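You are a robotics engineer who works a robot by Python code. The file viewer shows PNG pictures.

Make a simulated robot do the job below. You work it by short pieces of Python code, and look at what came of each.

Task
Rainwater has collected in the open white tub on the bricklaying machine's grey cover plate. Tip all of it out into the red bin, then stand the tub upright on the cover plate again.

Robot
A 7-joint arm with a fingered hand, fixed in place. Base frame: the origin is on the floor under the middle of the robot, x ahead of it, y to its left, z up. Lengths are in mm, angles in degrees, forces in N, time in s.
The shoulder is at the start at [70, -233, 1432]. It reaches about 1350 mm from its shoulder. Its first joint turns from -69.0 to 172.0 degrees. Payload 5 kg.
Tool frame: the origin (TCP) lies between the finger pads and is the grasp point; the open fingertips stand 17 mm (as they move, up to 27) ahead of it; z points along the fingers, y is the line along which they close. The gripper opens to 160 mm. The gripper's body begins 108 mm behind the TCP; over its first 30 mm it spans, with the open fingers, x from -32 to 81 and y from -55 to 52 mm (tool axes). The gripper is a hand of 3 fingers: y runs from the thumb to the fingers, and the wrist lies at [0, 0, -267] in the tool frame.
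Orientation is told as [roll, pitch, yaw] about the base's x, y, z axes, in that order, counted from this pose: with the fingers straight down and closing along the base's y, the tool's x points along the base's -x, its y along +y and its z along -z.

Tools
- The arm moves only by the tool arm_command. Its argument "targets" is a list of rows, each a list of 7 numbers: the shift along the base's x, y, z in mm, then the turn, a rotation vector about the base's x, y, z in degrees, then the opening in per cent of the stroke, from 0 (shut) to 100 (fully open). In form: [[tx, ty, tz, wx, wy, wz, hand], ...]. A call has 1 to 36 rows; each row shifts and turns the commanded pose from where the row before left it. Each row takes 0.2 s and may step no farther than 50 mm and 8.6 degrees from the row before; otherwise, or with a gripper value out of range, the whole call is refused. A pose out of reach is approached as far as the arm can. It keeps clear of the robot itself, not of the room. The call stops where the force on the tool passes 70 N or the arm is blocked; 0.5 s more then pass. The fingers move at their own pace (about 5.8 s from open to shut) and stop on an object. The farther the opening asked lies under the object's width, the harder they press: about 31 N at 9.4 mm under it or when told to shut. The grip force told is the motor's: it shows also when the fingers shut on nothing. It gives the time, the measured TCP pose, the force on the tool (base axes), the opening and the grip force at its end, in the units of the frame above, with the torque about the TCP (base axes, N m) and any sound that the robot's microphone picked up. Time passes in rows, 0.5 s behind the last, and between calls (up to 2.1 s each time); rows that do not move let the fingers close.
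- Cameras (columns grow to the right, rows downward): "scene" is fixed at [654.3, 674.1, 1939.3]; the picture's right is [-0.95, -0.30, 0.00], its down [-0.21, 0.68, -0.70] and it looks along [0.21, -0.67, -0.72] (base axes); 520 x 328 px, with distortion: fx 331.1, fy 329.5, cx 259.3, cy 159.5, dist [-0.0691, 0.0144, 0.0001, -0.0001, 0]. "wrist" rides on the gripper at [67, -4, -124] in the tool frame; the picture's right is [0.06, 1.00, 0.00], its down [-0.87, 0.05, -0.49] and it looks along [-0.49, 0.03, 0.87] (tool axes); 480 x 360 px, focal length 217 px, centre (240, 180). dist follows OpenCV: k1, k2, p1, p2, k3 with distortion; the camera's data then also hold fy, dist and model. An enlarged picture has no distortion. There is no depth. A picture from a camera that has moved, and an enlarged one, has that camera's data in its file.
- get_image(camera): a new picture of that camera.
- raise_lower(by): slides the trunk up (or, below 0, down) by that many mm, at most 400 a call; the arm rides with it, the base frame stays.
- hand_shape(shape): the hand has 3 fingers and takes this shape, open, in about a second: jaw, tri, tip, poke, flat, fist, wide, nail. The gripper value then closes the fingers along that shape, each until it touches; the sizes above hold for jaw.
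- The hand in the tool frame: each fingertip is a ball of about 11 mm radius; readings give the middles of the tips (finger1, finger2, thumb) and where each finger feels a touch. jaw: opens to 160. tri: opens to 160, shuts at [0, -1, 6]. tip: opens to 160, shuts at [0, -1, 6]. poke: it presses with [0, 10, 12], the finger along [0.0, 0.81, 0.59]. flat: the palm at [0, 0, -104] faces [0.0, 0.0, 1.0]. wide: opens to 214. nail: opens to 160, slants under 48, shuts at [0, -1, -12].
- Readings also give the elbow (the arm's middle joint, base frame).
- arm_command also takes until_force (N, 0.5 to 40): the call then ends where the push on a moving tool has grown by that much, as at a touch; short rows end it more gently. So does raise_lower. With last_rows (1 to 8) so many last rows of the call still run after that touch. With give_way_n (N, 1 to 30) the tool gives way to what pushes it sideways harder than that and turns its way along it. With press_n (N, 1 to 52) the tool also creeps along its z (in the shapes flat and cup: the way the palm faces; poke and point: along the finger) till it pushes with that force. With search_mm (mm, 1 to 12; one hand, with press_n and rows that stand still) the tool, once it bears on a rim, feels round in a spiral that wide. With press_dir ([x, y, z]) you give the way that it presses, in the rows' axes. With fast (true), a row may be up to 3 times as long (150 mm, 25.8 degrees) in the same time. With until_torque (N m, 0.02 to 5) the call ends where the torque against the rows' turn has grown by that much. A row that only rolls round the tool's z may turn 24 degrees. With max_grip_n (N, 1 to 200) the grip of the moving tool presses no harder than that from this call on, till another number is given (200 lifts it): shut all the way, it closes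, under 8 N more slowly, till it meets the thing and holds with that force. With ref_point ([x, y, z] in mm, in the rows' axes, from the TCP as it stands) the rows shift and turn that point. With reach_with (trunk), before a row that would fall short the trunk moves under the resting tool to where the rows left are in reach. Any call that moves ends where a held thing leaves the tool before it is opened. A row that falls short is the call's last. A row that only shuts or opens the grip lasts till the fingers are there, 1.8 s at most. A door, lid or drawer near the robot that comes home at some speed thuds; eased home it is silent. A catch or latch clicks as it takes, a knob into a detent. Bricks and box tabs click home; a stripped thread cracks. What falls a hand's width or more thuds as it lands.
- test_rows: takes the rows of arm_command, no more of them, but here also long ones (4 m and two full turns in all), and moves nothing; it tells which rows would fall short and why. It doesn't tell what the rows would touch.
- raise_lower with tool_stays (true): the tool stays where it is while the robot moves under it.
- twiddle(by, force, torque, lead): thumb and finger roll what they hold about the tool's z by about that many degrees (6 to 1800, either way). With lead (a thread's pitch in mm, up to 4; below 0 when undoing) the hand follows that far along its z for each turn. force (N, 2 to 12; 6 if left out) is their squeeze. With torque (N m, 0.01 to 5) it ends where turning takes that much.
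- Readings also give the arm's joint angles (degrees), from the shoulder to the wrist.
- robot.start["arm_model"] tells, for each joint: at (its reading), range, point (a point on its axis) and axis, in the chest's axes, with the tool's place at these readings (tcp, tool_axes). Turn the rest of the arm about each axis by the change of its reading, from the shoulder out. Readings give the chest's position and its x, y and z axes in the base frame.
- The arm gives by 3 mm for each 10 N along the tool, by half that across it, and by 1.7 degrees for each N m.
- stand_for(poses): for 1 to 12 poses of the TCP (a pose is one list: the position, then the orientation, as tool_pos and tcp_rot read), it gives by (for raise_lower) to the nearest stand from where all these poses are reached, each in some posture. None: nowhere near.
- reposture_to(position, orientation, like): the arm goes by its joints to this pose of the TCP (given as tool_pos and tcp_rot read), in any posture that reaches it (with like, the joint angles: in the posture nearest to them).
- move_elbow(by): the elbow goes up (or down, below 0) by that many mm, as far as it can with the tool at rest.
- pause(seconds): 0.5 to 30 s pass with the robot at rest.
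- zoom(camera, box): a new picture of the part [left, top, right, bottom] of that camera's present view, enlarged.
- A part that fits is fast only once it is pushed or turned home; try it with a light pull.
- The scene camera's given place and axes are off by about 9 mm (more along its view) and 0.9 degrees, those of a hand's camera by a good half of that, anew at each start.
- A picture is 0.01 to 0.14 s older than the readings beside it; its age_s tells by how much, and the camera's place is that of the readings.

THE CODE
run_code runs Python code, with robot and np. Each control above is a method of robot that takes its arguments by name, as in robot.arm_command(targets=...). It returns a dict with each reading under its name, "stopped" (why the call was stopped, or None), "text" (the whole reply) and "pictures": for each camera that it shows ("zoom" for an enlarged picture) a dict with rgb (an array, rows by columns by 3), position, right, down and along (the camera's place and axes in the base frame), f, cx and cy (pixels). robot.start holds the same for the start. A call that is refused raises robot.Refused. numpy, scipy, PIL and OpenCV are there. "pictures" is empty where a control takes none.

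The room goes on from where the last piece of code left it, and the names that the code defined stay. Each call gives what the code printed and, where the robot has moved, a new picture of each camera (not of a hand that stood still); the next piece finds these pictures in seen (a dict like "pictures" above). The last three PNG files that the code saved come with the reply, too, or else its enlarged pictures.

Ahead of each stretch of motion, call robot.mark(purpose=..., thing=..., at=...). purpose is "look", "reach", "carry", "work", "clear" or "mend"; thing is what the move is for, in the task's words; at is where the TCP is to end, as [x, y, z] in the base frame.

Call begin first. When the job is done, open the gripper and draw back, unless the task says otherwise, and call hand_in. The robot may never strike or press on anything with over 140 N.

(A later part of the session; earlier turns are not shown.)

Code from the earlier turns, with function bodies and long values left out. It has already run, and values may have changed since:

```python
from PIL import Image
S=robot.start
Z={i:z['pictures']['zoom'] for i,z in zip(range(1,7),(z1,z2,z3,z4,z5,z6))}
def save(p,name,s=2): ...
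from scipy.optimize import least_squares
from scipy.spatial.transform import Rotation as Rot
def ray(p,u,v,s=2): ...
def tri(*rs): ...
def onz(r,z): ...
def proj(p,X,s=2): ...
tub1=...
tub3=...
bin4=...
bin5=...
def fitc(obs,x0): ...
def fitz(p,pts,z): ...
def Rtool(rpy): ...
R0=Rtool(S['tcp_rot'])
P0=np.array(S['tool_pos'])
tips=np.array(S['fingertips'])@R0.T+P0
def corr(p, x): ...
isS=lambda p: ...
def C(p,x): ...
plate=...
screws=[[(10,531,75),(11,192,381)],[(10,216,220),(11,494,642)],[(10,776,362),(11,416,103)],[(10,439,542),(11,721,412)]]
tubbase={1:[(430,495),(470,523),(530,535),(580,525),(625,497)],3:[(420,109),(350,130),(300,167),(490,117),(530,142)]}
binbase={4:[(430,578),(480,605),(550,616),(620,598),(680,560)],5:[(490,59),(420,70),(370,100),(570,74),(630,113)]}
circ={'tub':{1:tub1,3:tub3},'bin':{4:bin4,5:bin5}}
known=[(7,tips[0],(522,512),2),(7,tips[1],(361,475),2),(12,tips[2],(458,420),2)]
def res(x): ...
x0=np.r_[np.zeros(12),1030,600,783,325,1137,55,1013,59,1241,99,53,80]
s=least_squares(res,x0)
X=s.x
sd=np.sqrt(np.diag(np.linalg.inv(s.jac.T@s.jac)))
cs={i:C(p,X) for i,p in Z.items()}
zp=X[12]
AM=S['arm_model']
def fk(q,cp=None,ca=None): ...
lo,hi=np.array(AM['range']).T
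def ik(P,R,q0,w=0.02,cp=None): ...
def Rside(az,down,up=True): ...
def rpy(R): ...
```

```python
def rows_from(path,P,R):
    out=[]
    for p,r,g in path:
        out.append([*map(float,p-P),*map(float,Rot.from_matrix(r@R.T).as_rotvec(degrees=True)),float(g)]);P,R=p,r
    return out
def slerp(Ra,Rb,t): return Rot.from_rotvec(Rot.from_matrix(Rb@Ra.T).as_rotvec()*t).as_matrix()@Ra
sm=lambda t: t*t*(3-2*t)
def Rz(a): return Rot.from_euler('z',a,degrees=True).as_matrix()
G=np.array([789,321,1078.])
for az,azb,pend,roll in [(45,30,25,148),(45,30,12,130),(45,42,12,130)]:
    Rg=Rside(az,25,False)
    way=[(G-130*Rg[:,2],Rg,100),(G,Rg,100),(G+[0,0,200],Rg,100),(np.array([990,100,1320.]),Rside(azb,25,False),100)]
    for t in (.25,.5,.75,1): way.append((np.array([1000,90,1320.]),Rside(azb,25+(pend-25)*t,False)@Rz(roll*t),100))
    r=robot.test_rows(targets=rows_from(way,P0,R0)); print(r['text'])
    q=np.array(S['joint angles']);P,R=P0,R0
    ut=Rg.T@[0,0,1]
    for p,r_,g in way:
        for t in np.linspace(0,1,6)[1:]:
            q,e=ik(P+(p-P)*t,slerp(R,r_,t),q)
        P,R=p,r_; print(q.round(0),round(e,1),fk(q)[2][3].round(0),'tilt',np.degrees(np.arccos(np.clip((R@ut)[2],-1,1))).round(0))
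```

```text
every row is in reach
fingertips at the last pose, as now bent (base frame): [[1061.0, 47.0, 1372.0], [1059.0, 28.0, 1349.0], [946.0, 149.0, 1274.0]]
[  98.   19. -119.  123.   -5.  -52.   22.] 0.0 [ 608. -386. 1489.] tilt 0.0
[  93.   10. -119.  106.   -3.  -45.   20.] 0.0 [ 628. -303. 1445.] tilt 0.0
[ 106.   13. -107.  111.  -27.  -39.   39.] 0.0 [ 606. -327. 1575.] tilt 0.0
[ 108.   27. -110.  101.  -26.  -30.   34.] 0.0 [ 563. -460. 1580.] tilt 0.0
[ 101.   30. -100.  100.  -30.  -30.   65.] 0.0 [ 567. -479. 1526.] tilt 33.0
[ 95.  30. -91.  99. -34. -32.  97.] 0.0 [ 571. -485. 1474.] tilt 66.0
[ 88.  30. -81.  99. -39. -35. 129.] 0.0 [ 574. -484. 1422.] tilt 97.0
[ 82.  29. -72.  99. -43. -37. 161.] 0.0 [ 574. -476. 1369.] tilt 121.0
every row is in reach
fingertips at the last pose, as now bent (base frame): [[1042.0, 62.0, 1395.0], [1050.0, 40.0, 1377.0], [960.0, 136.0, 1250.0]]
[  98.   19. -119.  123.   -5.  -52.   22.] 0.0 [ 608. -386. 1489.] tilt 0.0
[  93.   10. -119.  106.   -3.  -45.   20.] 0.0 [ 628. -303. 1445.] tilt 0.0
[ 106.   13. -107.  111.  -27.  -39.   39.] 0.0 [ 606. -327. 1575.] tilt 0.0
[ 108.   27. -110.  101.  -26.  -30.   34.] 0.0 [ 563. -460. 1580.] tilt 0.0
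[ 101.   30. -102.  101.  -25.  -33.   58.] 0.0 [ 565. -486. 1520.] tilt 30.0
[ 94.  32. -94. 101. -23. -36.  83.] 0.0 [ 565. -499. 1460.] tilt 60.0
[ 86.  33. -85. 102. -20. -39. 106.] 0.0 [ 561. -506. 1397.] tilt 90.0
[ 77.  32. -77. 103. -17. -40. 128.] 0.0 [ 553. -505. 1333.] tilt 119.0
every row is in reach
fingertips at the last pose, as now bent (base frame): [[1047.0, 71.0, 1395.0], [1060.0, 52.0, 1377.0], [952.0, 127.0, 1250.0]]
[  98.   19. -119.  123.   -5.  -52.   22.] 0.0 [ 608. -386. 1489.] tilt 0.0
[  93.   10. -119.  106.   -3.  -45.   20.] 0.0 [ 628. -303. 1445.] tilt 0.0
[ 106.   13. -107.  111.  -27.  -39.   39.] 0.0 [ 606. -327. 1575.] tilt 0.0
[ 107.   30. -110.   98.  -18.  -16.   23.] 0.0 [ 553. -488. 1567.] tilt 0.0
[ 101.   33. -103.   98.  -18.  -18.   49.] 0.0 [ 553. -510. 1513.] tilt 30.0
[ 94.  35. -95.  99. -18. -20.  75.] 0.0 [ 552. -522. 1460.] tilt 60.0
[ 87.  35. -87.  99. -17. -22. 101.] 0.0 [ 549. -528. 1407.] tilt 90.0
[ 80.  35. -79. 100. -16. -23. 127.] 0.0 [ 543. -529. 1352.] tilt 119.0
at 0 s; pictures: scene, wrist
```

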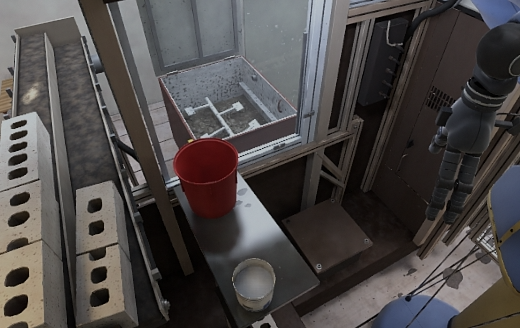

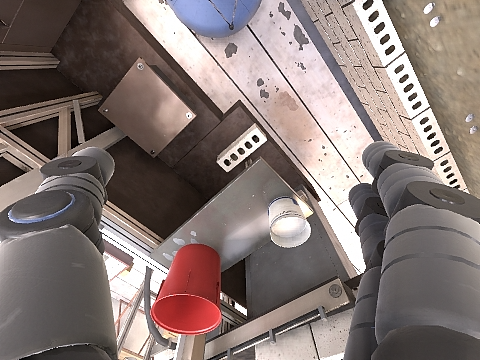

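```python
n=np.array([0.727,-0.686,0])
for a,b in [((1092,568),(178,187)),((1228,722),(378,28)),((1018,552),(226,302)),((1209,880),(694,80))]:
    p,e=tri(ray(cs[8],*a,3),ray(cs[9],*b,3)); print(p,e,p@n)
for D in (850,900):
  for a in [(720,512),(1055,400),(1050,355),(955,420),(1010,20),(1030,70),(1290,5),(1210,110),(1360,10),(1150,85),(1080,320),(1210,430)]:
    o,d=ray(cs[8],*a,3); print(D,a,o+d*(D-o@n)/(d@n))
```

```text
[ 432.7 -617.8  502.4] [4.7, 4.7] 738.3837
[ 249.4 -219.5  680.3] [9.9, 9.9] 331.8908
[ 578.5 -551.7  569.8] [1.1, 1.1] 799.0357
[310.7 124.5 844.1] [9.7, 9.7] 140.47189999999998
850 (720, 512) [1016.89 -161.41  948.13]
850 (1055, 400) [ 580.95 -623.4   889.13]
850 (1050, 355) [ 608.48 -594.22 1001.52]
850 (955, 420) [ 730.95 -464.43  940.37]
850 (1010, 20) [ 745.4  -449.12 1549.66]
850 (1030, 70) [ 715.48 -480.83 1485.72]
850 (1290, 5) [ 409.34 -805.26 1481.63]
850 (1210, 110) [ 473.84 -736.91 1358.91]
850 (1360, 10) [ 296.74 -924.59 1446.82]
850 (1150, 85) [ 568.26 -636.85 1422.92]
850 (1080, 320) [ 575.65 -629.01 1052.9 ]
850 (1210, 430) [ 236.75 -988.16  591.76]
900 (720, 512) [1038.49 -211.4   888.48]
900 (1055, 400) [ 576.31 -701.2   825.93]
900 (1050, 355) [ 605.5  -670.26  945.08]
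900 (955, 420) [ 735.34 -532.67  880.26]
900 (1010, 20) [ 750.66 -516.43 1526.22]
900 (1030, 70) [ 718.93 -550.05 1458.44]
900 (1290, 5) [ 394.38 -894.   1454.09]
900 (1210, 110) [ 462.76 -821.54 1323.99]
900 (1360, 10) [  274.99 -1020.52  1417.19]
900 (1150, 85) [ 562.86 -715.46 1391.85]
900 (1080, 320) [ 570.7  -707.15  999.56]
900 (1210, 430) [  211.4  -1087.92   510.67]
at 0 s; pictures: none, as the robot has not moved
```

```python
Z[13]=robot.zoom(camera='scene',box=[230,90,450,228])['pictures']['zoom']
Z[14]=robot.zoom(camera='wrist',box=[0,30,220,195])['pictures']['zoom']
Z[15]=robot.zoom(camera='scene',box=[280,0,520,150])['pictures']['zoom']
for i in (13,14,15): save(Z[i],f'z{i}.png'); cs[i]=C(Z[i],X)
def vert(rs):
    A=[];b=[]
    for o,d in rs:
        m=np.array([-d[1],d[0]]);m/=np.linalg.norm(m);A.append(m);b.append(m@o[:2])
    p=np.linalg.lstsq(np.array(A),np.array(b),rcond=None)[0];return p,p@n[:2],np.array(A)@p-b
for sc,wr in [([(920,600),(950,420),(1000,20)],[(350,405),(20,575)]),([(1003,580),(1045,380)],[(290,285),(0,355)]),([(1085,560),(1210,160)],[(170,185),(0,185)])]:
    print(vert([ray(cs[8],*a,3) for a in sc]+[ray(cs[9],*a,3) for a in wr]))
```

```text
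(array([ 743.64, -452.34]), np.float64(850.929203659168), array([  6.23,   5.8 , -12.92,  -7.84,   8.73]))
(array([ 596.21, -620.48]), np.float64(859.0955364538382), array([ 8.67, -9.1 ,  2.72, -2.27]))
(array([ 440.26, -730.55]), np.float64(821.2248615543288), array([ 11.51, -12.47,   1.26,  -0.28]))
at 0 s; pictures: z13.png, z14.png, z15.png
```

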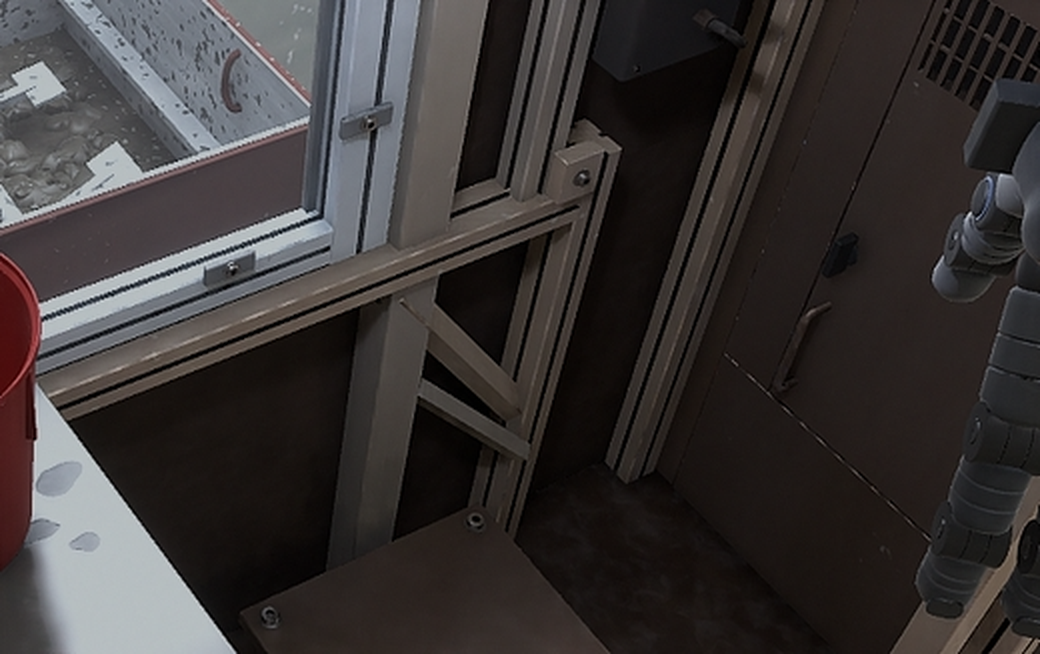

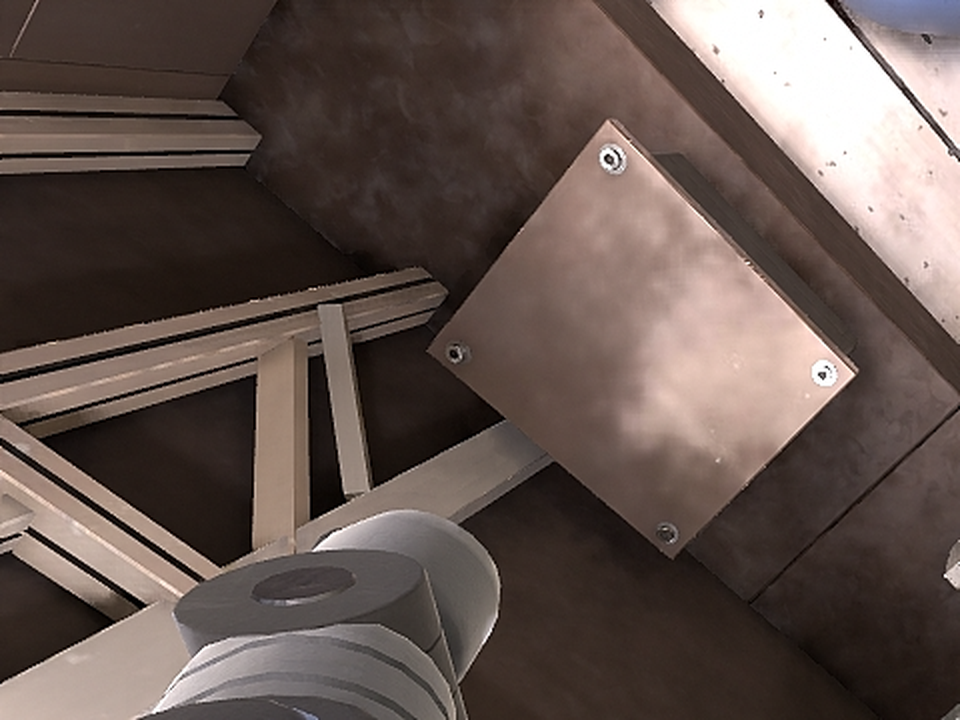

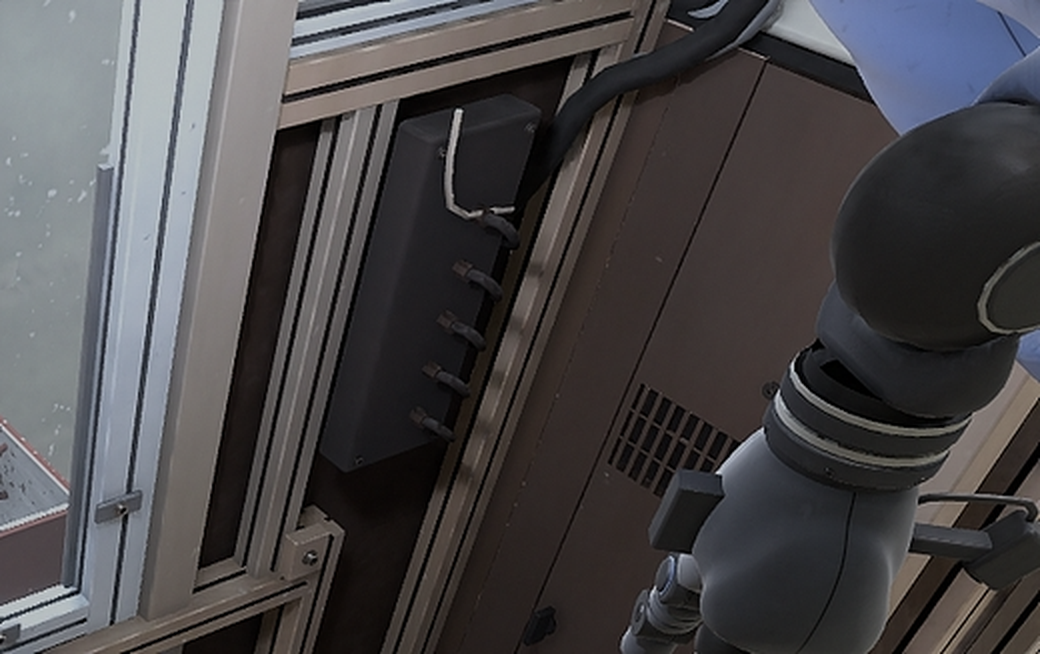

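```python
Z[16]=robot.zoom(camera='scene',box=[410,70,520,170])['pictures']['zoom'];cs[16]=C(Z[16],X)
from PIL import ImageDraw
im=Image.fromarray(Z[16]['rgb']).resize((1040,654),Image.LANCZOS);d=ImageDraw.Draw(im)
for x in (0,35,67,81,100):
    for z in (-104,-124,-160):
        u,v=proj(cs[16],P0+R0@[x,-4,z])[0];d.ellipse([u-3,v-3,u+3,v+3],fill='yellow');d.text((u+4,v),f'{x},{z}')
im.save('a.png')
# elbow-high solutions at end of pour
def ik_e(P,R,q0,nmax,cp=None):
    def f(q):
        p,r,pt=fk(q,cp); return np.r_[p-P,5*Rot.from_matrix(r@R.T).as_rotvec(degrees=True),0.2*(pt[3]@n-nmax)]
    s=least_squares(f,np.clip(q0,lo+.1,hi-.1),bounds=(lo,hi)); return s.x,np.linalg.norm(s.fun)
for azb in (20,30,45):
 for pend,roll in((12,130),(0,123),(-14.5,117)):
  for nm in (620,680):
    R=Rside(azb,pend,False)@Rz(roll)
    q,e=ik_e(np.array([1000,90,1320.]),R,np.array([110,10,-100,100,-30,-30,150]),nm); print(azb,pend,nm,q.round(0),round(e,1),fk(q)[2][3].round(0),np.degrees(np.arccos((R@ut)[2])).round(0))
```

```text
20 12 620 [ 115.   21. -127.  104.   -9.  -49.  172.] 14.1 [ 565. -404. 1637.] 119.0
20 12 680 [ 114.   21. -125.  104.  -11.  -49.  172.] 2.5 [ 566. -409. 1630.] 119.0
20 0 620 [ 121.   10. -147.  103.   16.  -60.  166.] 0.5 [ 563. -310. 1691.] 120.0
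20 0 680 [ 114.   18. -137.  103.   19.  -59.  150.] 0.0 [ 577. -379. 1626.] 120.0
20 -14.5 620 [ 108.   11. -147.   96.   63.  -63.  115.] 8.3 [ 608. -319. 1571.] 120.0
20 -14.5 680 [ 105.   14. -142.   97.   62.  -60.  111.] 0.0 [ 609. -345. 1545.] 120.0
30 12 620 [ 123.   16. -144.  103.   10.  -39.  172.] 5.3 [ 543. -365. 1707.] 119.0
30 12 680 [ 119.   21. -136.  103.    6.  -38.  166.] 0.0 [ 551. -408. 1667.] 119.0
30 0 620 [ 118.   15. -147.  102.   31.  -48.  150.] 8.4 [ 567. -362. 1661.] 120.0
30 0 680 [ 116.   18. -143.  102.   30.  -46.  146.] 0.0 [ 570. -387. 1638.] 120.0
30 -14.5 620 [ 107.   14. -147.   96.   61.  -50.  119.] 12.4 [ 603. -355. 1566.] 120.0
30 -14.5 680 [ 107.   15. -147.   96.   62.  -49.  119.] 0.5 [ 602. -357. 1565.] 120.0
45 12 620 [ 122.   19. -147.   98.   24.  -21.  162.] 9.7 [ 543. -398. 1688.] 119.0
45 12 680 [ 120.   21. -144.   98.   22.  -20.  159.] 0.0 [ 545. -414. 1674.] 119.0
45 0 620 [ 115.   20. -147.   97.   40.  -27.  144.] 14.3 [ 567. -407. 1631.] 120.0
45 0 680 [ 115.   20. -147.   97.   40.  -26.  144.] 2.4 [ 567. -408. 1630.] 120.0
45 -14.5 620 [ 44.  22. -40.  96.  -8.  -7.  73.] 0.0 [ 458. -418. 1069.] 120.0
45 -14.5 680 [ 53.  29. -57.  96.   5.  -6.  83.] 0.0 [ 486. -476. 1141.] 120.0
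at 0 s; pictures: a.png
```

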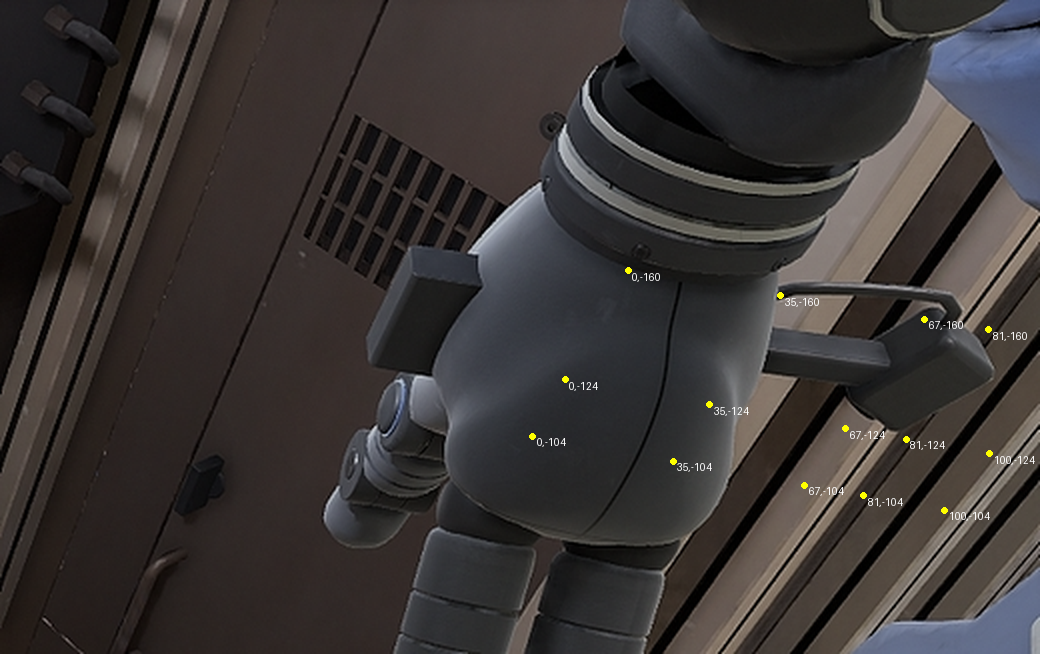

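```python
for az,azb,pend,roll in [(30,5,12,130),(30,5,22,142),(25,-5,22,142),(25,-5,15,133)]:
    Rg=Rside(az,22,False);print(az,azb,pend,roll)
    way=[(G-130*Rg[:,2],Rg,100),(G,Rg,100),(G+[0,0,200],Rg,100),(np.array([1020,130,1320.]),Rside(azb,22,False),100)]
    for t in (.25,.5,.75,1): way.append((np.array([1020,110,1320.]),Rside(azb,22+(pend-22)*t,False)@Rz(roll*t),100))
    r=robot.test_rows(targets=rows_from(way,P0,R0)); print(r['text'].split('\n')[0])
    q=np.array(S['joint angles']);P,R=P0,R0
    ut=Rg.T@[0,0,1]
    for p,r_,g in way:
        for t in np.linspace(0,1,6)[1:]:
            q,e=ik(P+(p-P)*t,slerp(R,r_,t),q)
        P,R=p,r_; el=fk(q)[2][3]; print(q.round(0),round(e,1),el.round(0),(el@n).round(0),'tilt',np.degrees(np.arccos(np.clip((R@ut)[2],-1,1))).round(0))
```

```text
30 5 12 130
every row is in reach
[ 113.   -8. -128.  122.  -48.  -67.   95.] 0.0 [ 586. -127. 1627.] 513.0 tilt 0.0
[ 114.  -15. -140.  105.  -23.  -58.   81.] 0.0 [ 570.  -61. 1622.] 456.0 tilt 0.0
[ 129.   -8. -128.  111.  -32.  -45.   85.] 0.0 [ 513. -129. 1762.] 462.0 tilt 0.0
[ 126.   -1. -135.   93.  -42.  -35.   89.] 0.0 [ 541. -199. 1738.] 530.0 tilt 0.0
[ 120.    6. -127.   95.  -45.  -43.  114.] 0.0 [ 566. -264. 1695.] 592.0 tilt 30.0
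[ 113.   11. -118.   95.  -47.  -51.  138.] 0.0 [ 589. -307. 1636.] 639.0 tilt 61.0
[ 105.   15. -108.   96.  -46.  -58.  159.] 0.0 [ 604. -346. 1567.] 677.0 tilt 91.0
[ 95.  19. -96.  97. -38. -66. 172.] 0.0 [ 611. -383. 1475.] 706.0 tilt 120.0
30 5 22 142
every row is in reach
[ 113.   -8. -128.  122.  -48.  -67.   95.] 0.0 [ 586. -127. 1627.] 513.0 tilt 0.0
[ 114.  -15. -140.  105.  -23.  -58.   81.] 0.0 [ 570.  -61. 1622.] 456.0 tilt 0.0
[ 129.   -8. -128.  111.  -32.  -45.   85.] 0.0 [ 513. -129. 1762.] 462.0 tilt 0.0
[ 126.   -1. -135.   93.  -42.  -35.   89.] 0.0 [ 541. -199. 1738.] 530.0 tilt 0.0
[ 120.    7. -126.   94.  -46.  -40.  116.] 0.0 [ 566. -268. 1695.] 595.0 tilt 33.0
[ 113.   11. -116.   94.  -50.  -45.  144.] 0.0 [ 587. -310. 1639.] 639.0 tilt 65.0
[ 106.   14. -105.   93.  -54.  -50.  171.] 0.0 [ 603. -340. 1576.] 671.0 tilt 96.0
[ 78.  16. -66.  93. -56. -69. 172.] 0.0 [ 609. -359. 1333.] 689.0 tilt 122.0
25 -5 22 142
every row is in reach
[ 110.  -13. -124.  119.  -73.  -65.  117.] 0.0 [ 583.  -78. 1599.] 478.0 tilt 0.0
[ 112.  -17. -136.  104.  -38.  -58.   93.] 0.0 [ 570.  -47. 1607.] 446.0 tilt 0.0
[ 127.   -9. -124.  110.  -44.  -45.   94.] 0.0 [ 519. -113. 1748.] 454.0 tilt 0.0
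[ 123.   -5. -131.   88.  -57.  -33.   99.] 0.0 [ 550. -159. 1715.] 509.0 tilt 0.0
[ 118.    1. -123.   89.  -61.  -39.  129.] 0.0 [ 573. -215. 1681.] 564.0 tilt 33.0
[ 113.    5. -115.   89.  -66.  -44.  159.] 0.0 [ 593. -246. 1638.] 600.0 tilt 65.0
[ 89.  10. -79.  86. -78. -68. 172.] 0.0 [ 628. -299. 1428.] 662.0 tilt 96.0
[ 71.   9. -56.  89. -63. -84. 172.] 0.0 [ 606. -288. 1271.] 638.0 tilt 122.0
25 -5 15 133
every row is in reach
[ 110.  -13. -124.  119.  -73.  -65.  117.] 0.0 [ 583.  -78. 1599.] 478.0 tilt 0.0
[ 112.  -17. -136.  104.  -38.  -58.   93.] 0.0 [ 570.  -47. 1607.] 446.0 tilt 0.0
[ 127.   -9. -124.  110.  -44.  -45.   94.] 0.0 [ 519. -113. 1748.] 454.0 tilt 0.0
[ 123.   -5. -131.   88.  -57.  -33.   99.] 0.0 [ 550. -159. 1715.] 509.0 tilt 0.0
[ 119.    1. -124.   90.  -61.  -41.  128.] 0.0 [ 573. -210. 1682.] 561.0 tilt 31.0
[ 113.    4. -117.   89.  -65.  -48.  157.] 0.0 [ 593. -240. 1638.] 596.0 tilt 62.0
[ 96.  11. -92.  89. -72. -66. 172.] 0.0 [ 626. -300. 1487.] 660.0 tilt 92.0
[ 80.  13. -73.  91. -55. -81. 172.] 0.0 [ 618. -329. 1349.] 675.0 tilt 121.0
at 0 s; pictures: scene, wrist
```

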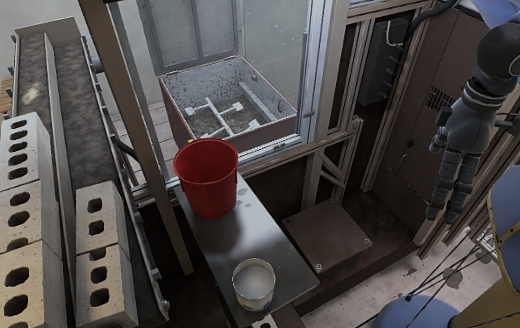

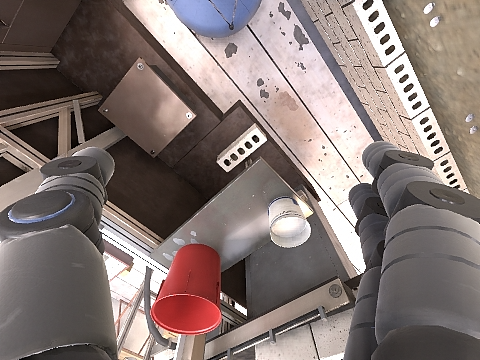

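```python
cur={'P':P0.copy(),'R':R0.copy()}
def show(r):
    for k in ('stopped','t','tool_pos','tcp_rot','contact_force','wrist_torque','gripper_width','grasp_force','fingertips','joint angles','elbow','chest position'): print(k,r.get(k))
    print('elbow n',np.array(r['elbow'])@n)
def go(path,**kw):
    rows=rows_from(path,cur['P'],cur['R'])
    r=robot.arm_command(targets=rows,**kw)
    if r['stopped']: cur['P'],cur['R']=np.array(r['tool_pos']),Rtool(r['tcp_rot'])
    else: cur['P'],cur['R']=path[-1][0].copy(),path[-1][1].copy()
    print(r['text']);print('cmd',cur['P'],rpy(cur['R']),'elbow n',np.array(r['elbow'])@n)
    return r
def bez(pts,t):
    pts=[np.array(p,float) for p in pts]
    while len(pts)>1: pts=[a+(b-a)*t for a,b in zip(pts,pts[1:])]
    return pts[0]
Rg=Rside(42,22,False)
Pre=G-115*Rg[:,2]
N=18
path=[(bez([P0,Pre-150*Rg[:,2]+[0,0,40],Pre],sm(k/N)),slerp(R0,Rg,sm(k/N)),100) for k in range(1,N+1)]
robot.mark(purpose='reach',thing='white tub',at=[float(v) for v in Pre])
r1=go(path)
```

```text
t: 1.1
tool_pos: [463.4, 160.1, 1440.1]
tcp_rot: [0.5, -1.9, 1.0]
contact_force: [-0.1, -0.9, 0.1]
wrist_torque: [0.03, 0.02, -0.02]
gripper_width: 160.1
grasp_force: 0.0
shape: jaw
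fingertips: [[13.9, 90.5, 5.7], [-15.9, 89.7, 6.7], [-0.2, -91.0, 5.0]]
joint angles: [133.6, 8.5, -86.0, 115.9, -77.9, 40.8, 112.5]
elbow: [473.9, -279.6, 1820.4]
joints allow a turn about the tool's z of: [60.0, -290.0]
the forearm leant on something, up to 22 N
trunk travel left (down, up): [-821.0, 119.0]
chest position: [4.8, -3.6, 1431.5]
chest axes: [[1.0, -0.0002, -0.0035], [0.0002, 1.0, 0.0021], [0.0035, -0.0021, 1.0]]
stops so far: 1
stopped in row 4: the arm was blocked (forearm on something outside); the commanded pose is now the measured one
cmd [ 463.4  160.1 1440.1] [ 0.5 -1.9  1. ] elbow n 536.3309
at 1 s; pictures: scene, wrist
```

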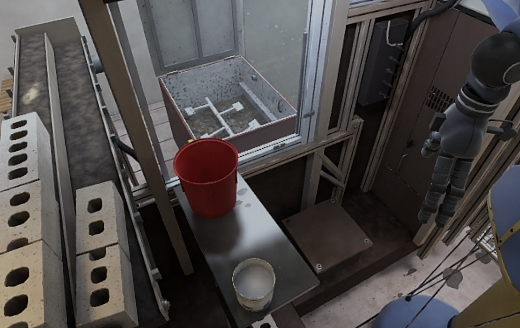

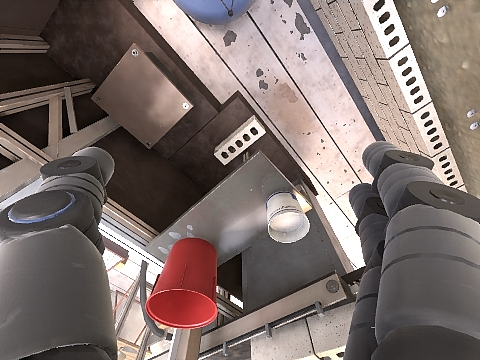

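```python
p=robot.zoom(camera='scene',box=[380,0,520,90])['pictures']['zoom'];pc=C(p,X)
im=Image.fromarray(p['rgb']).resize((1040,654),Image.LANCZOS);d=ImageDraw.Draw(im)
pts=fk(r1['joint angles'])[2];print(pts)
for a,b,c in ((pts[1],pts[3],'yellow'),(pts[3],pts[4],'red'),(pts[3]-[0,0,250],pts[4]-[0,0,250],'lime')):
    d.line([tuple(v) for v in proj(pc,np.array([a,b]))],fill=c,width=2)
im.save('a.png')
p=robot.zoom(camera='scene',box=[330,150,520,328])['pictures']['zoom'];save(p,'b.png')
```

```text
[[  69.3  -146.6  1431.85]
 [  69.31 -234.5  1431.81]
 [ 189.9  -259.48 1546.73]
 [ 473.72 -280.34 1820.58]
 [ 388.59  134.77 1777.93]
 [ 447.51  159.9  1708.86]
 [ 449.45  160.32 1653.9 ]]
at 1 s; pictures: a.png, b.png
```

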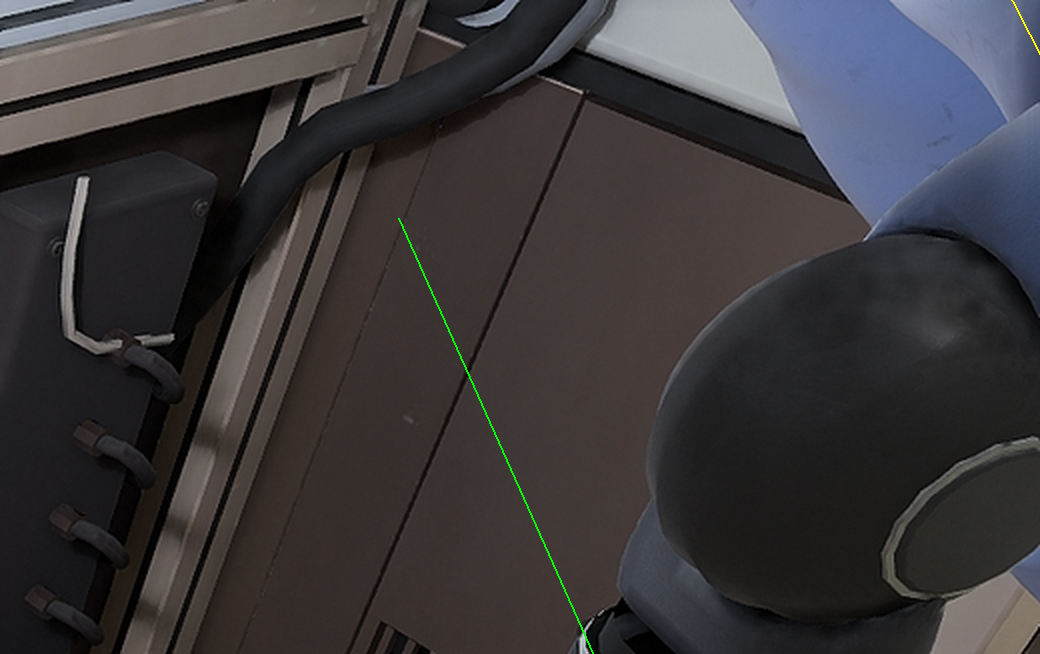

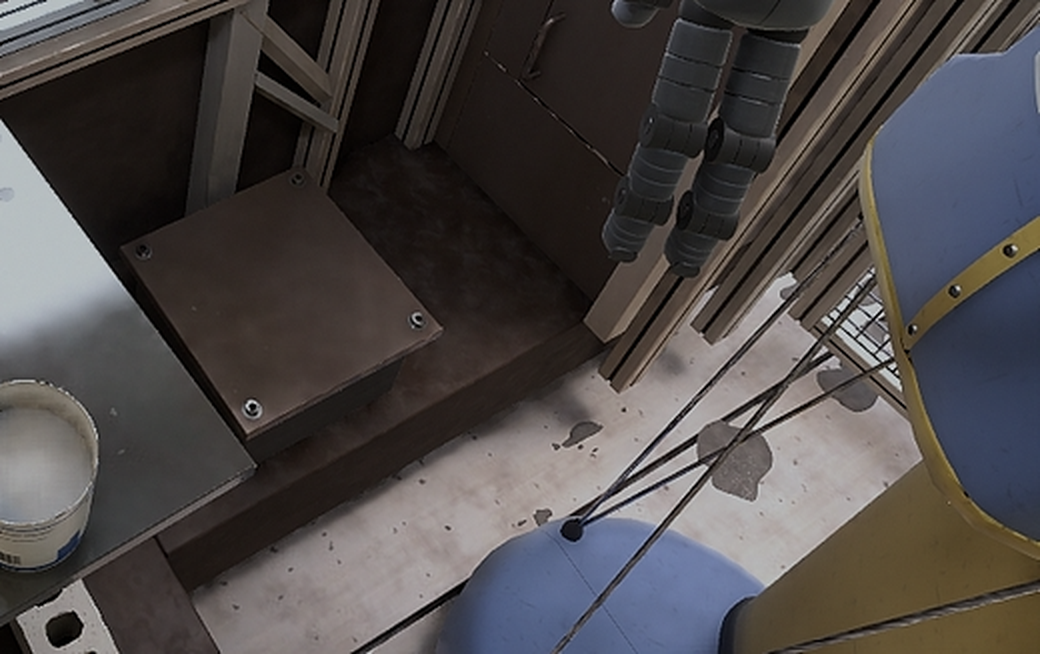

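```python
rs=[ray(cs[9],*a,3) for a in [(503,10),(540,68),(600,103),(650,110),(700,100),(750,60),(783,5)]]+[ray(cs[8],*a,3) for a in [(1100,975),(1130,910),(1200,870),(1280,880),(1350,925)]]
s=least_squares(lambda x:[np.linalg.norm(np.cross(x[:3]-o,d))-x[3] for o,d in rs],[250,0,600,130]);print('knee',s.x,s.fun)
for a in [(168,218),(538,50),(828,385),(428,600)]: print('brown',onz(ray(cs[10],*a),540))
print('base edge',tri(ray(cs[13],635,482),ray(cs[14],262,135)))
print('base edge2',tri(ray(cs[8],875,885,3),ray(cs[9],668,362,3)))
print('brick',tri(ray(cs[8],805,922,3),ray(cs[9],765,375,3)))
print(robot.stand_for(poses=[[*map(float,G),*map(float,rpy(Rg))],[1020,110,1320,*map(float,rpy(Rside(8,10,False)@Rz(130)))]])['text'])
```

```text
knee [ -2.03  -9.68  52.39 271.61] [ 2.79  7.46 -4.12 -8.75 -3.73  1.18  8.62 -3.86  2.18  7.42  0.81 -9.99]
brown [ 846.08 -253.48  540.  ]
brown [ 619.4  -481.03  540.  ]
brown [ 391.88 -257.49  540.  ]
brown [618.55 -29.46 540.  ]
base edge (array([ 433.4, -683.3,  409. ]), [1.1, 1.1])
base edge2 (array([682.8,  73.9, 386.8]), [16.1, 16.1])
brick (array([714.2, 225.5, 518.7]), [67.9, 67.9])
by: 0.0
at 1 s; pictures: scene, wrist
```

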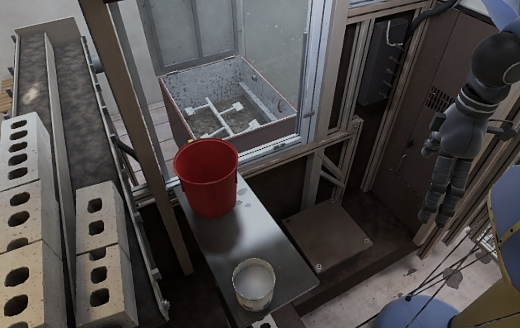

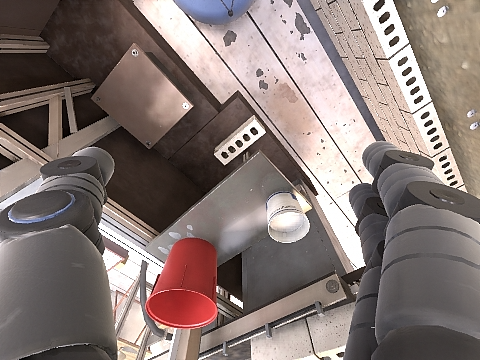

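```python
robot.mark(purpose='mend',thing='white tub',at=[463.,160.,1190.])
r2=robot.raise_lower(by=-250);print(r2['text'])
cur['P'],cur['R']=np.array(r2['tool_pos']),Rtool(r2['tcp_rot'])
```

```text
t: 4.8
tool_pos: [462.0, 160.1, 1189.9]
tcp_rot: [0.5, -1.9, 1.1]
contact_force: [-0.3, 0.3, 0.4]
wrist_torque: [-0.03, -0.04, 0.04]
gripper_width: 160.1
grasp_force: 0.2
shape: jaw
fingertips: [[13.9, 90.5, 5.7], [-15.9, 89.7, 6.7], [-0.2, -91.0, 5.0]]
joint angles: [133.6, 8.7, -86.1, 116.1, -77.7, 40.7, 112.5]
elbow: [476.0, -280.6, 1574.2]
trunk travel left (down, up): [-571.0, 369.0]
chest position: [4.1, -1.0, 1181.4]
chest axes: [[1.0, 0.0, -0.0035], [0.0, 1.0, 0.0015], [0.0035, -0.0015, 1.0]]
stops so far: 1
at 5 s; pictures: scene, wrist
```

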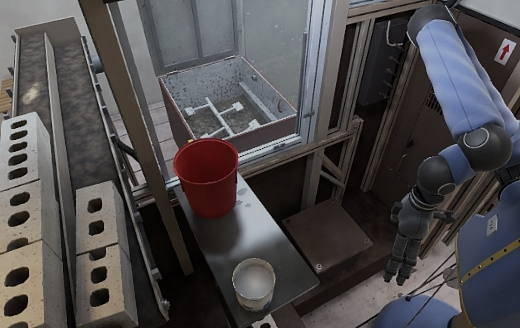

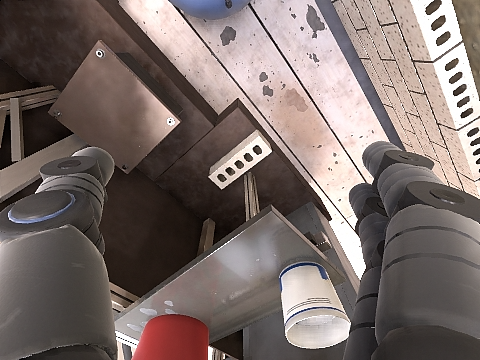

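```python
Z[17]=robot.zoom(camera='wrist',box=[240,250,380,355])['pictures']['zoom'];save(Z[17],'a.png')
cp=r2['chest position']
def elbow_ext(P,R,cp):
    sh=np.array(cp)+[65,-231,1];w=P-267*R[:,2];a=564;b=446
    D=np.linalg.norm(w-sh);e=(w-sh)/D;l=(a*a-b*b+D*D)/(2*D);rr=np.sqrt(a*a-l*l);c=sh+l*e
    return round(c@n+rr*np.sqrt(1-(e@n)**2)),round(c[2]+rr*np.sqrt(1-e[2]**2))
way=[((cur['P']+Pre)/2,slerp(cur['R'],Rg,.5),100),(Pre,Rg,100),(G,Rg,100),(G+[0,0,200],Rg,100),(np.array([1020,130,1320.]),Rside(8,22,False),100)]
for t in (.25,.5,.75,1): way.append((np.array([1020,110,1320.]),Rside(8,22+(8-22)*t,False)@Rz(128*t),100))
print(robot.test_rows(targets=rows_from(way,cur['P'],cur['R']))['text'])
q=np.array(r2['joint angles']);P,R=cur['P'],cur['R'];ut=Rg.T@[0,0,1]
for p,r_,g in way:
    for t in np.linspace(0,1,6)[1:]: q,e=ik(P+(p-P)*t,slerp(R,r_,t),q,cp=cp)
    P,R=p,r_; el=fk(q,cp)[2][3]; print(q.round(0),round(e,1),el.round(0),(el@n).round(0),elbow_ext(P,R,cp))
```

```text
every row is in reach
fingertips at the last pose, as now bent (base frame): [[1043.0, 70.0, 1399.0], [1043.0, 47.0, 1381.0], [1007.0, 167.0, 1248.0]]
[131.  12. -92. 124. -69.   0.  99.] 0.0 [ 492. -308. 1545.] 569.0 (643, 1701)
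[ 115.   19. -102.  126.  -39.  -44.   55.] 0.0 [ 565. -382. 1402.] 673.0 (692, 1620)
[ 109.   13. -105.  112.  -30.  -42.   44.] 0.0 [ 597. -322. 1355.] 655.0 (657, 1555)
[121.  14. -95. 107. -43. -27.  53.] 0.0 [ 544. -331. 1467.] 622.0 (644, 1653)
[ 123.   13. -102.   86.  -59.  -30.   63.] 0.0 [ 540. -320. 1477.] 612.0 (656, 1606)
[118.  16. -96.  89. -60. -38.  91.] 0.0 [ 556. -354. 1435.] 648.0 (672, 1610)
[112.  18. -88.  90. -60. -46. 117.] 0.0 [ 575. -366. 1387.] 670.0 (675, 1607)
[105.  19. -81.  92. -59. -54. 142.] 0.0 [ 593. -375. 1330.] 688.0 (679, 1604)
[ 97.  19. -72.  94. -53. -61. 162.] 0.0 [ 606. -380. 1264.] 701.0 (681, 1600)
at 5 s; pictures: scene, wrist, a.png
```

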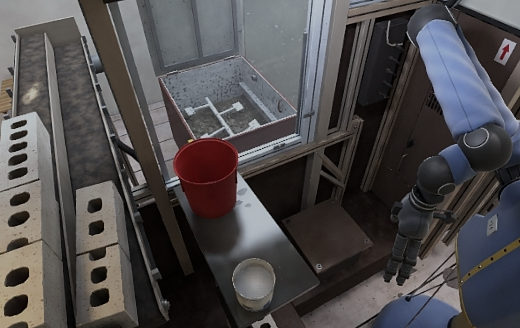

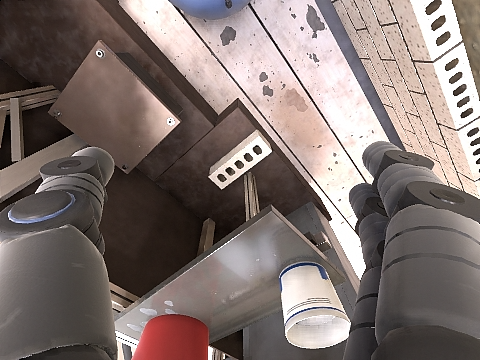

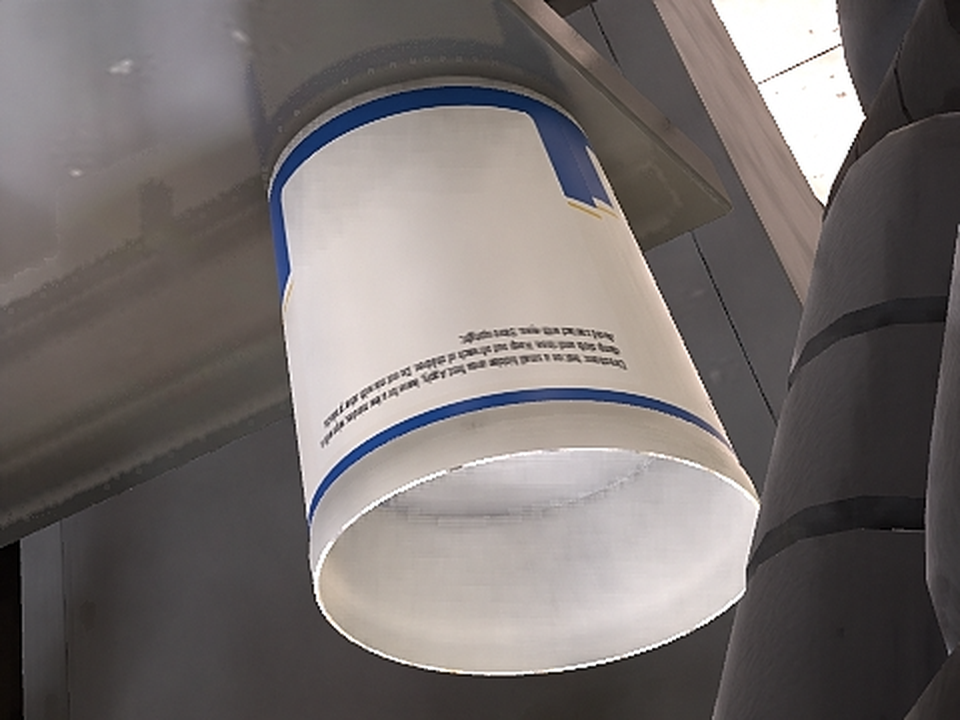

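```python
Pa,Ra=cur['P'].copy(),cur['R'].copy()
N=16
path=[(bez([Pa,Pre-110*Rg[:,2],Pre],sm(k/N)),slerp(Ra,Rg,sm(k/N)),100) for k in range(1,N+1)]
robot.mark(purpose='reach',thing='white tub',at=[float(v) for v in Pre])
r3=go(path)
Z[18]=robot.zoom(camera='wrist',box=[100,90,380,300])['pictures']['zoom'];save(Z[18],'a.png')
```

```text
t: 9.0
tool_pos: [708.7, 251.4, 1121.3]
tcp_rot: [-0.1, -68.1, 42.0]
contact_force: [-0.3, 0.0, -0.3]
wrist_torque: [0.01, 0.01, 0.01]
gripper_width: 160.1
grasp_force: 0.0
shape: jaw
fingertips: [[13.9, 90.5, 5.7], [-15.9, 89.7, 6.7], [-0.2, -91.0, 5.0]]
joint angles: [119.2, 17.2, -106.2, 126.0, -37.1, -43.7, 58.3]
elbow: [553.7, -367.0, 1440.9]
joints allow a turn about the tool's z of: [120.0, -250.0]
trunk travel left (down, up): [-571.0, 369.0]
chest position: [4.0, -3.0, 1181.7]
chest axes: [[1.0, 0.0, -0.0043], [0.0, 1.0, 0.0021], [0.0043, -0.0021, 1.0]]
stops so far: 1
cmd [ 709.76  249.65 1121.08] [ -0. -68.  42.] elbow n 654.3019
at 9 s; pictures: scene, wrist, a.png
```

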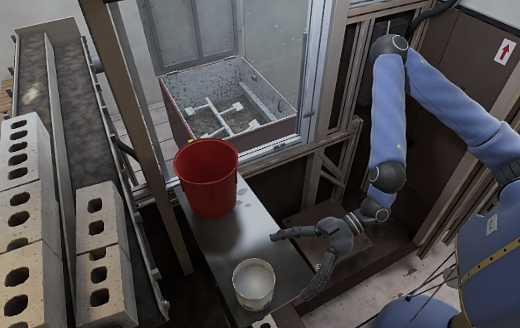

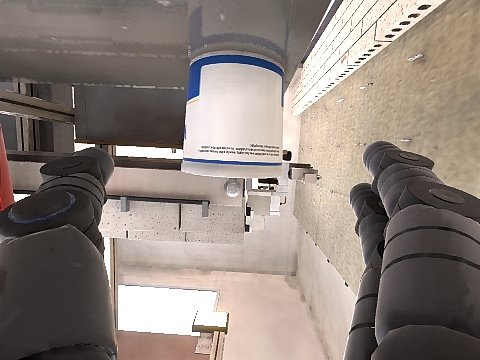

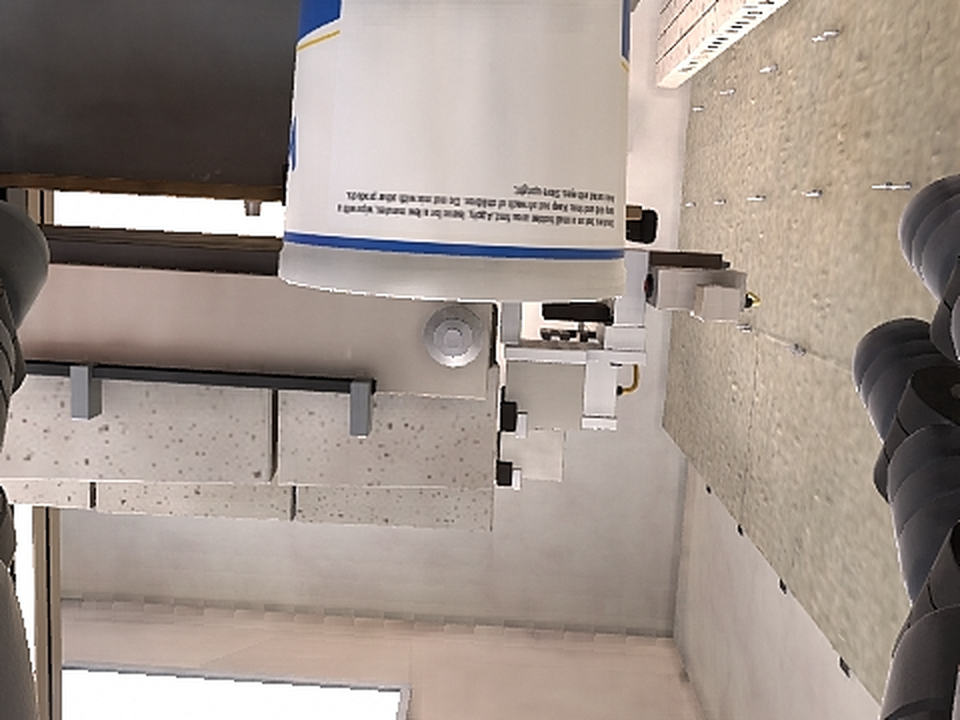

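```python
Z[19]=robot.zoom(camera='wrist',box=[135,35,335,185])['pictures']['zoom'];save(Z[19],'a.png')
Z[20]=robot.zoom(camera='scene',box=[215,215,385,322])['pictures']['zoom'];save(Z[20],'b.png')
tips3=np.array(r3['fingertips'])@Rtool(r3['tcp_rot']).T+r3['tool_pos']
print(proj(C(Z[20],X),tips3))
```

```text
[[558.65 481.8 ]
 [538.85 465.8 ]
 [362.24 127.94]]
at 9 s; pictures: a.png, b.png
```

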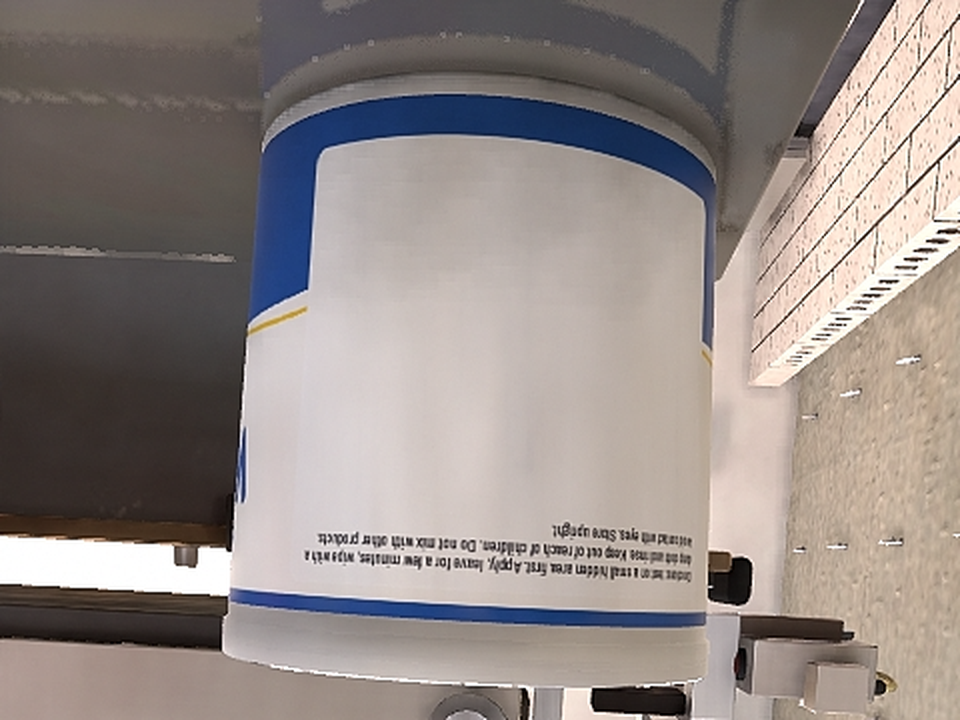

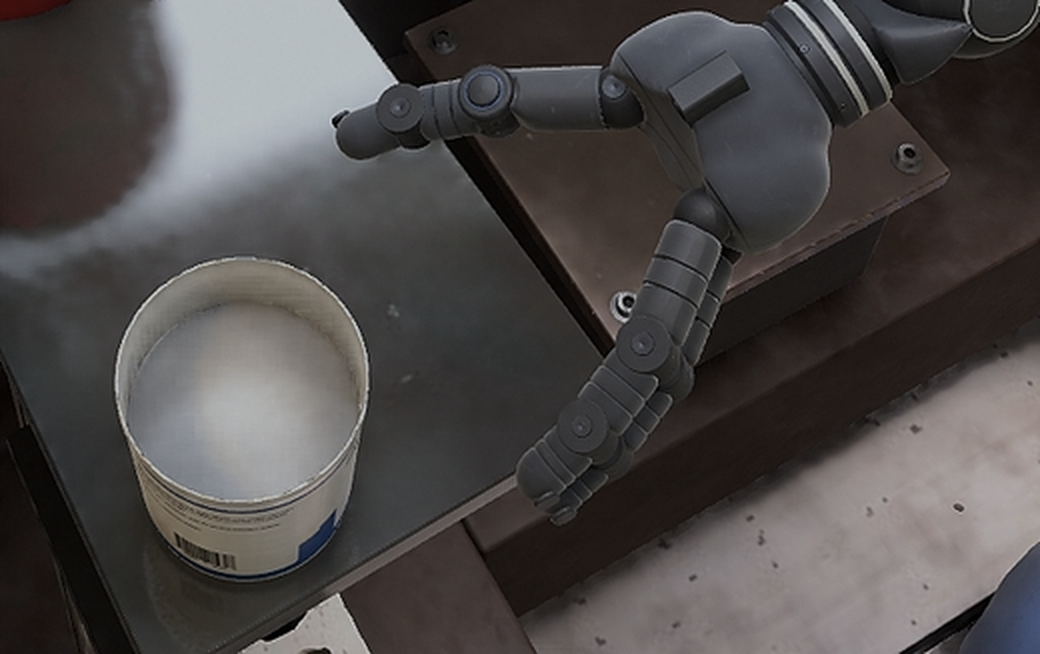

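```python
known+= [(20,tips3[2],(359,133),1.5),(20,tips3[1],(541,470),1.5)]
plate[0].append((17,121,67));plate[1].append((17,240,36))
circ['tub'][17]=[(590,448),(500,457),(410,484),(340,531),(315,580),(335,625),(400,661),(500,675),(600,664),(690,631),(740,598),(750,492),(700,463)]
tubbase[17]=[(460,76),(380,87),(310,120),(540,90)]
rim19=[(224,652),(260,665),(330,674),(450,683),(560,686),(650,684),(703,676)]
base19=[(264,130),(300,101),(370,77),(470,70),(570,81),(660,112),(712,157)]
th=np.linspace(0,2*np.pi,1441)
def pxd(p,c,z,R,pts):
    uv=proj(p,np.c_[c[0]+R*np.cos(th),c[1]+R*np.sin(th),np.full(len(th),z)]);o=[]
    for q in pts:
        k=np.argmin(np.hypot(*(uv[:-1]-q).T));t=uv[k+1]-uv[k];t/=np.linalg.norm(t);e=q-uv[k];o.append(t[0]*e[1]-t[1]*e[0])
    return np.array(o)
def res2(x):
    p=C(Z[19],x);p['position']=p['position']+x[24:27]
    r=res(x);r[9:12]*=.6
    return np.r_[r,x[24:27]/1.5,pxd(p,x[14:16],x[16],x[17],rim19)/3,pxd(p,x[14:16],x[12],x[22],base19)/3]
s=least_squares(res2,np.r_[X[:24],0,0,0]);X=s.x
print(X[:12]);print(X[12:]);print(np.sqrt(np.diag(np.linalg.inv(s.jac.T@s.jac)))[12:]);print(s.cost,len(s.fun));print(s.fun.round(1))
```

```text
[-1.8  -4.19  7.24  0.22 -0.31  0.37  3.22  2.08  5.86  0.92  0.01  0.31]
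[1020.97  562.76  788.57  320.44 1127.66   54.57 1029.78   44.65 1219.52  100.33   48.55   80.75   -0.06    0.47   -0.52]
[1.09 3.37 0.81 1.1  1.06 0.14 1.39 1.65 1.27 0.35 0.31 0.93 1.24 1.13 0.91]
37.40096996453953 188
[-0.4 -0.8  0.9  0.4 -0.6  0.7  1.1  0.7  1.5  1.8  0.   0.6 -0.1  0.4 -0.5 -0.2  0.5 -0.3 -0.1  0.6 -0.3 -0.3  0.4 -0.3 -0.4  0.1  0.4 -0.1  0.7
  0.  -0.7 -0.   0.9  1.  -0.9 -1.   0.1  0.8 -0.1 -0.8  0.2  0.2 -0.2 -0.2  0.2 -0.5 -0.2  0.5 -0.6 -0.5  0.6  0.5  0.2  0.5 -0.2 -0.5  0.   0.1
 -0.4 -0.6 -0.1 -0.2 -0.6 -0.9 -1.1  0.3  0.1 -0.1 -0.4 -0.6 -0.5 -0.  -0.2  1.5 -0.5 -0.3  0.6  0.9  0.3  0.5  1.5  0.4 -0.1  0.3  0.8  0.4  0.2
 -0.6 -0.6  0.3  0.4  0.6 -0.5 -0.8 -0.   0.3 -0.7 -0.1  0.1  0.5 -0.4  0.2 -0.8 -1.1 -0.7 -0.3  0.  -0.2 -0.6 -0.4 -0.8 -1.5 -1.1 -0.6  0.4  0.3
  1.5  0.2 -1.6 -0.7 -0.1  0.6  2.   1.1  0.7 -0.1 -0.5 -0.4 -0.2  1.2  1.8  2.  -0.8 -0.4  0.   0.6  1.3  0.1 -0.7 -0.4  0.7  0.1 -1.1 -1.1 -0.
  0.3  0.2 -0.4  0.  -0.3  0.6 -0.5 -0.3  0.2 -0.   0.5 -0.1  0.3 -0.2  0.1  0.2 -0.2 -0.   0.3 -0.3  0.1 -0.2  0.1 -0.6  0.5 -0.2 -0.   0.3 -0.3
  0.4 -0.4 -0.3 -0.2  0.1  0.4  0.4  0.9 -0.6 -0.2 -0.1  0.2  0.   0.5]
at 9 s; pictures: none, as the robot has not moved
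```

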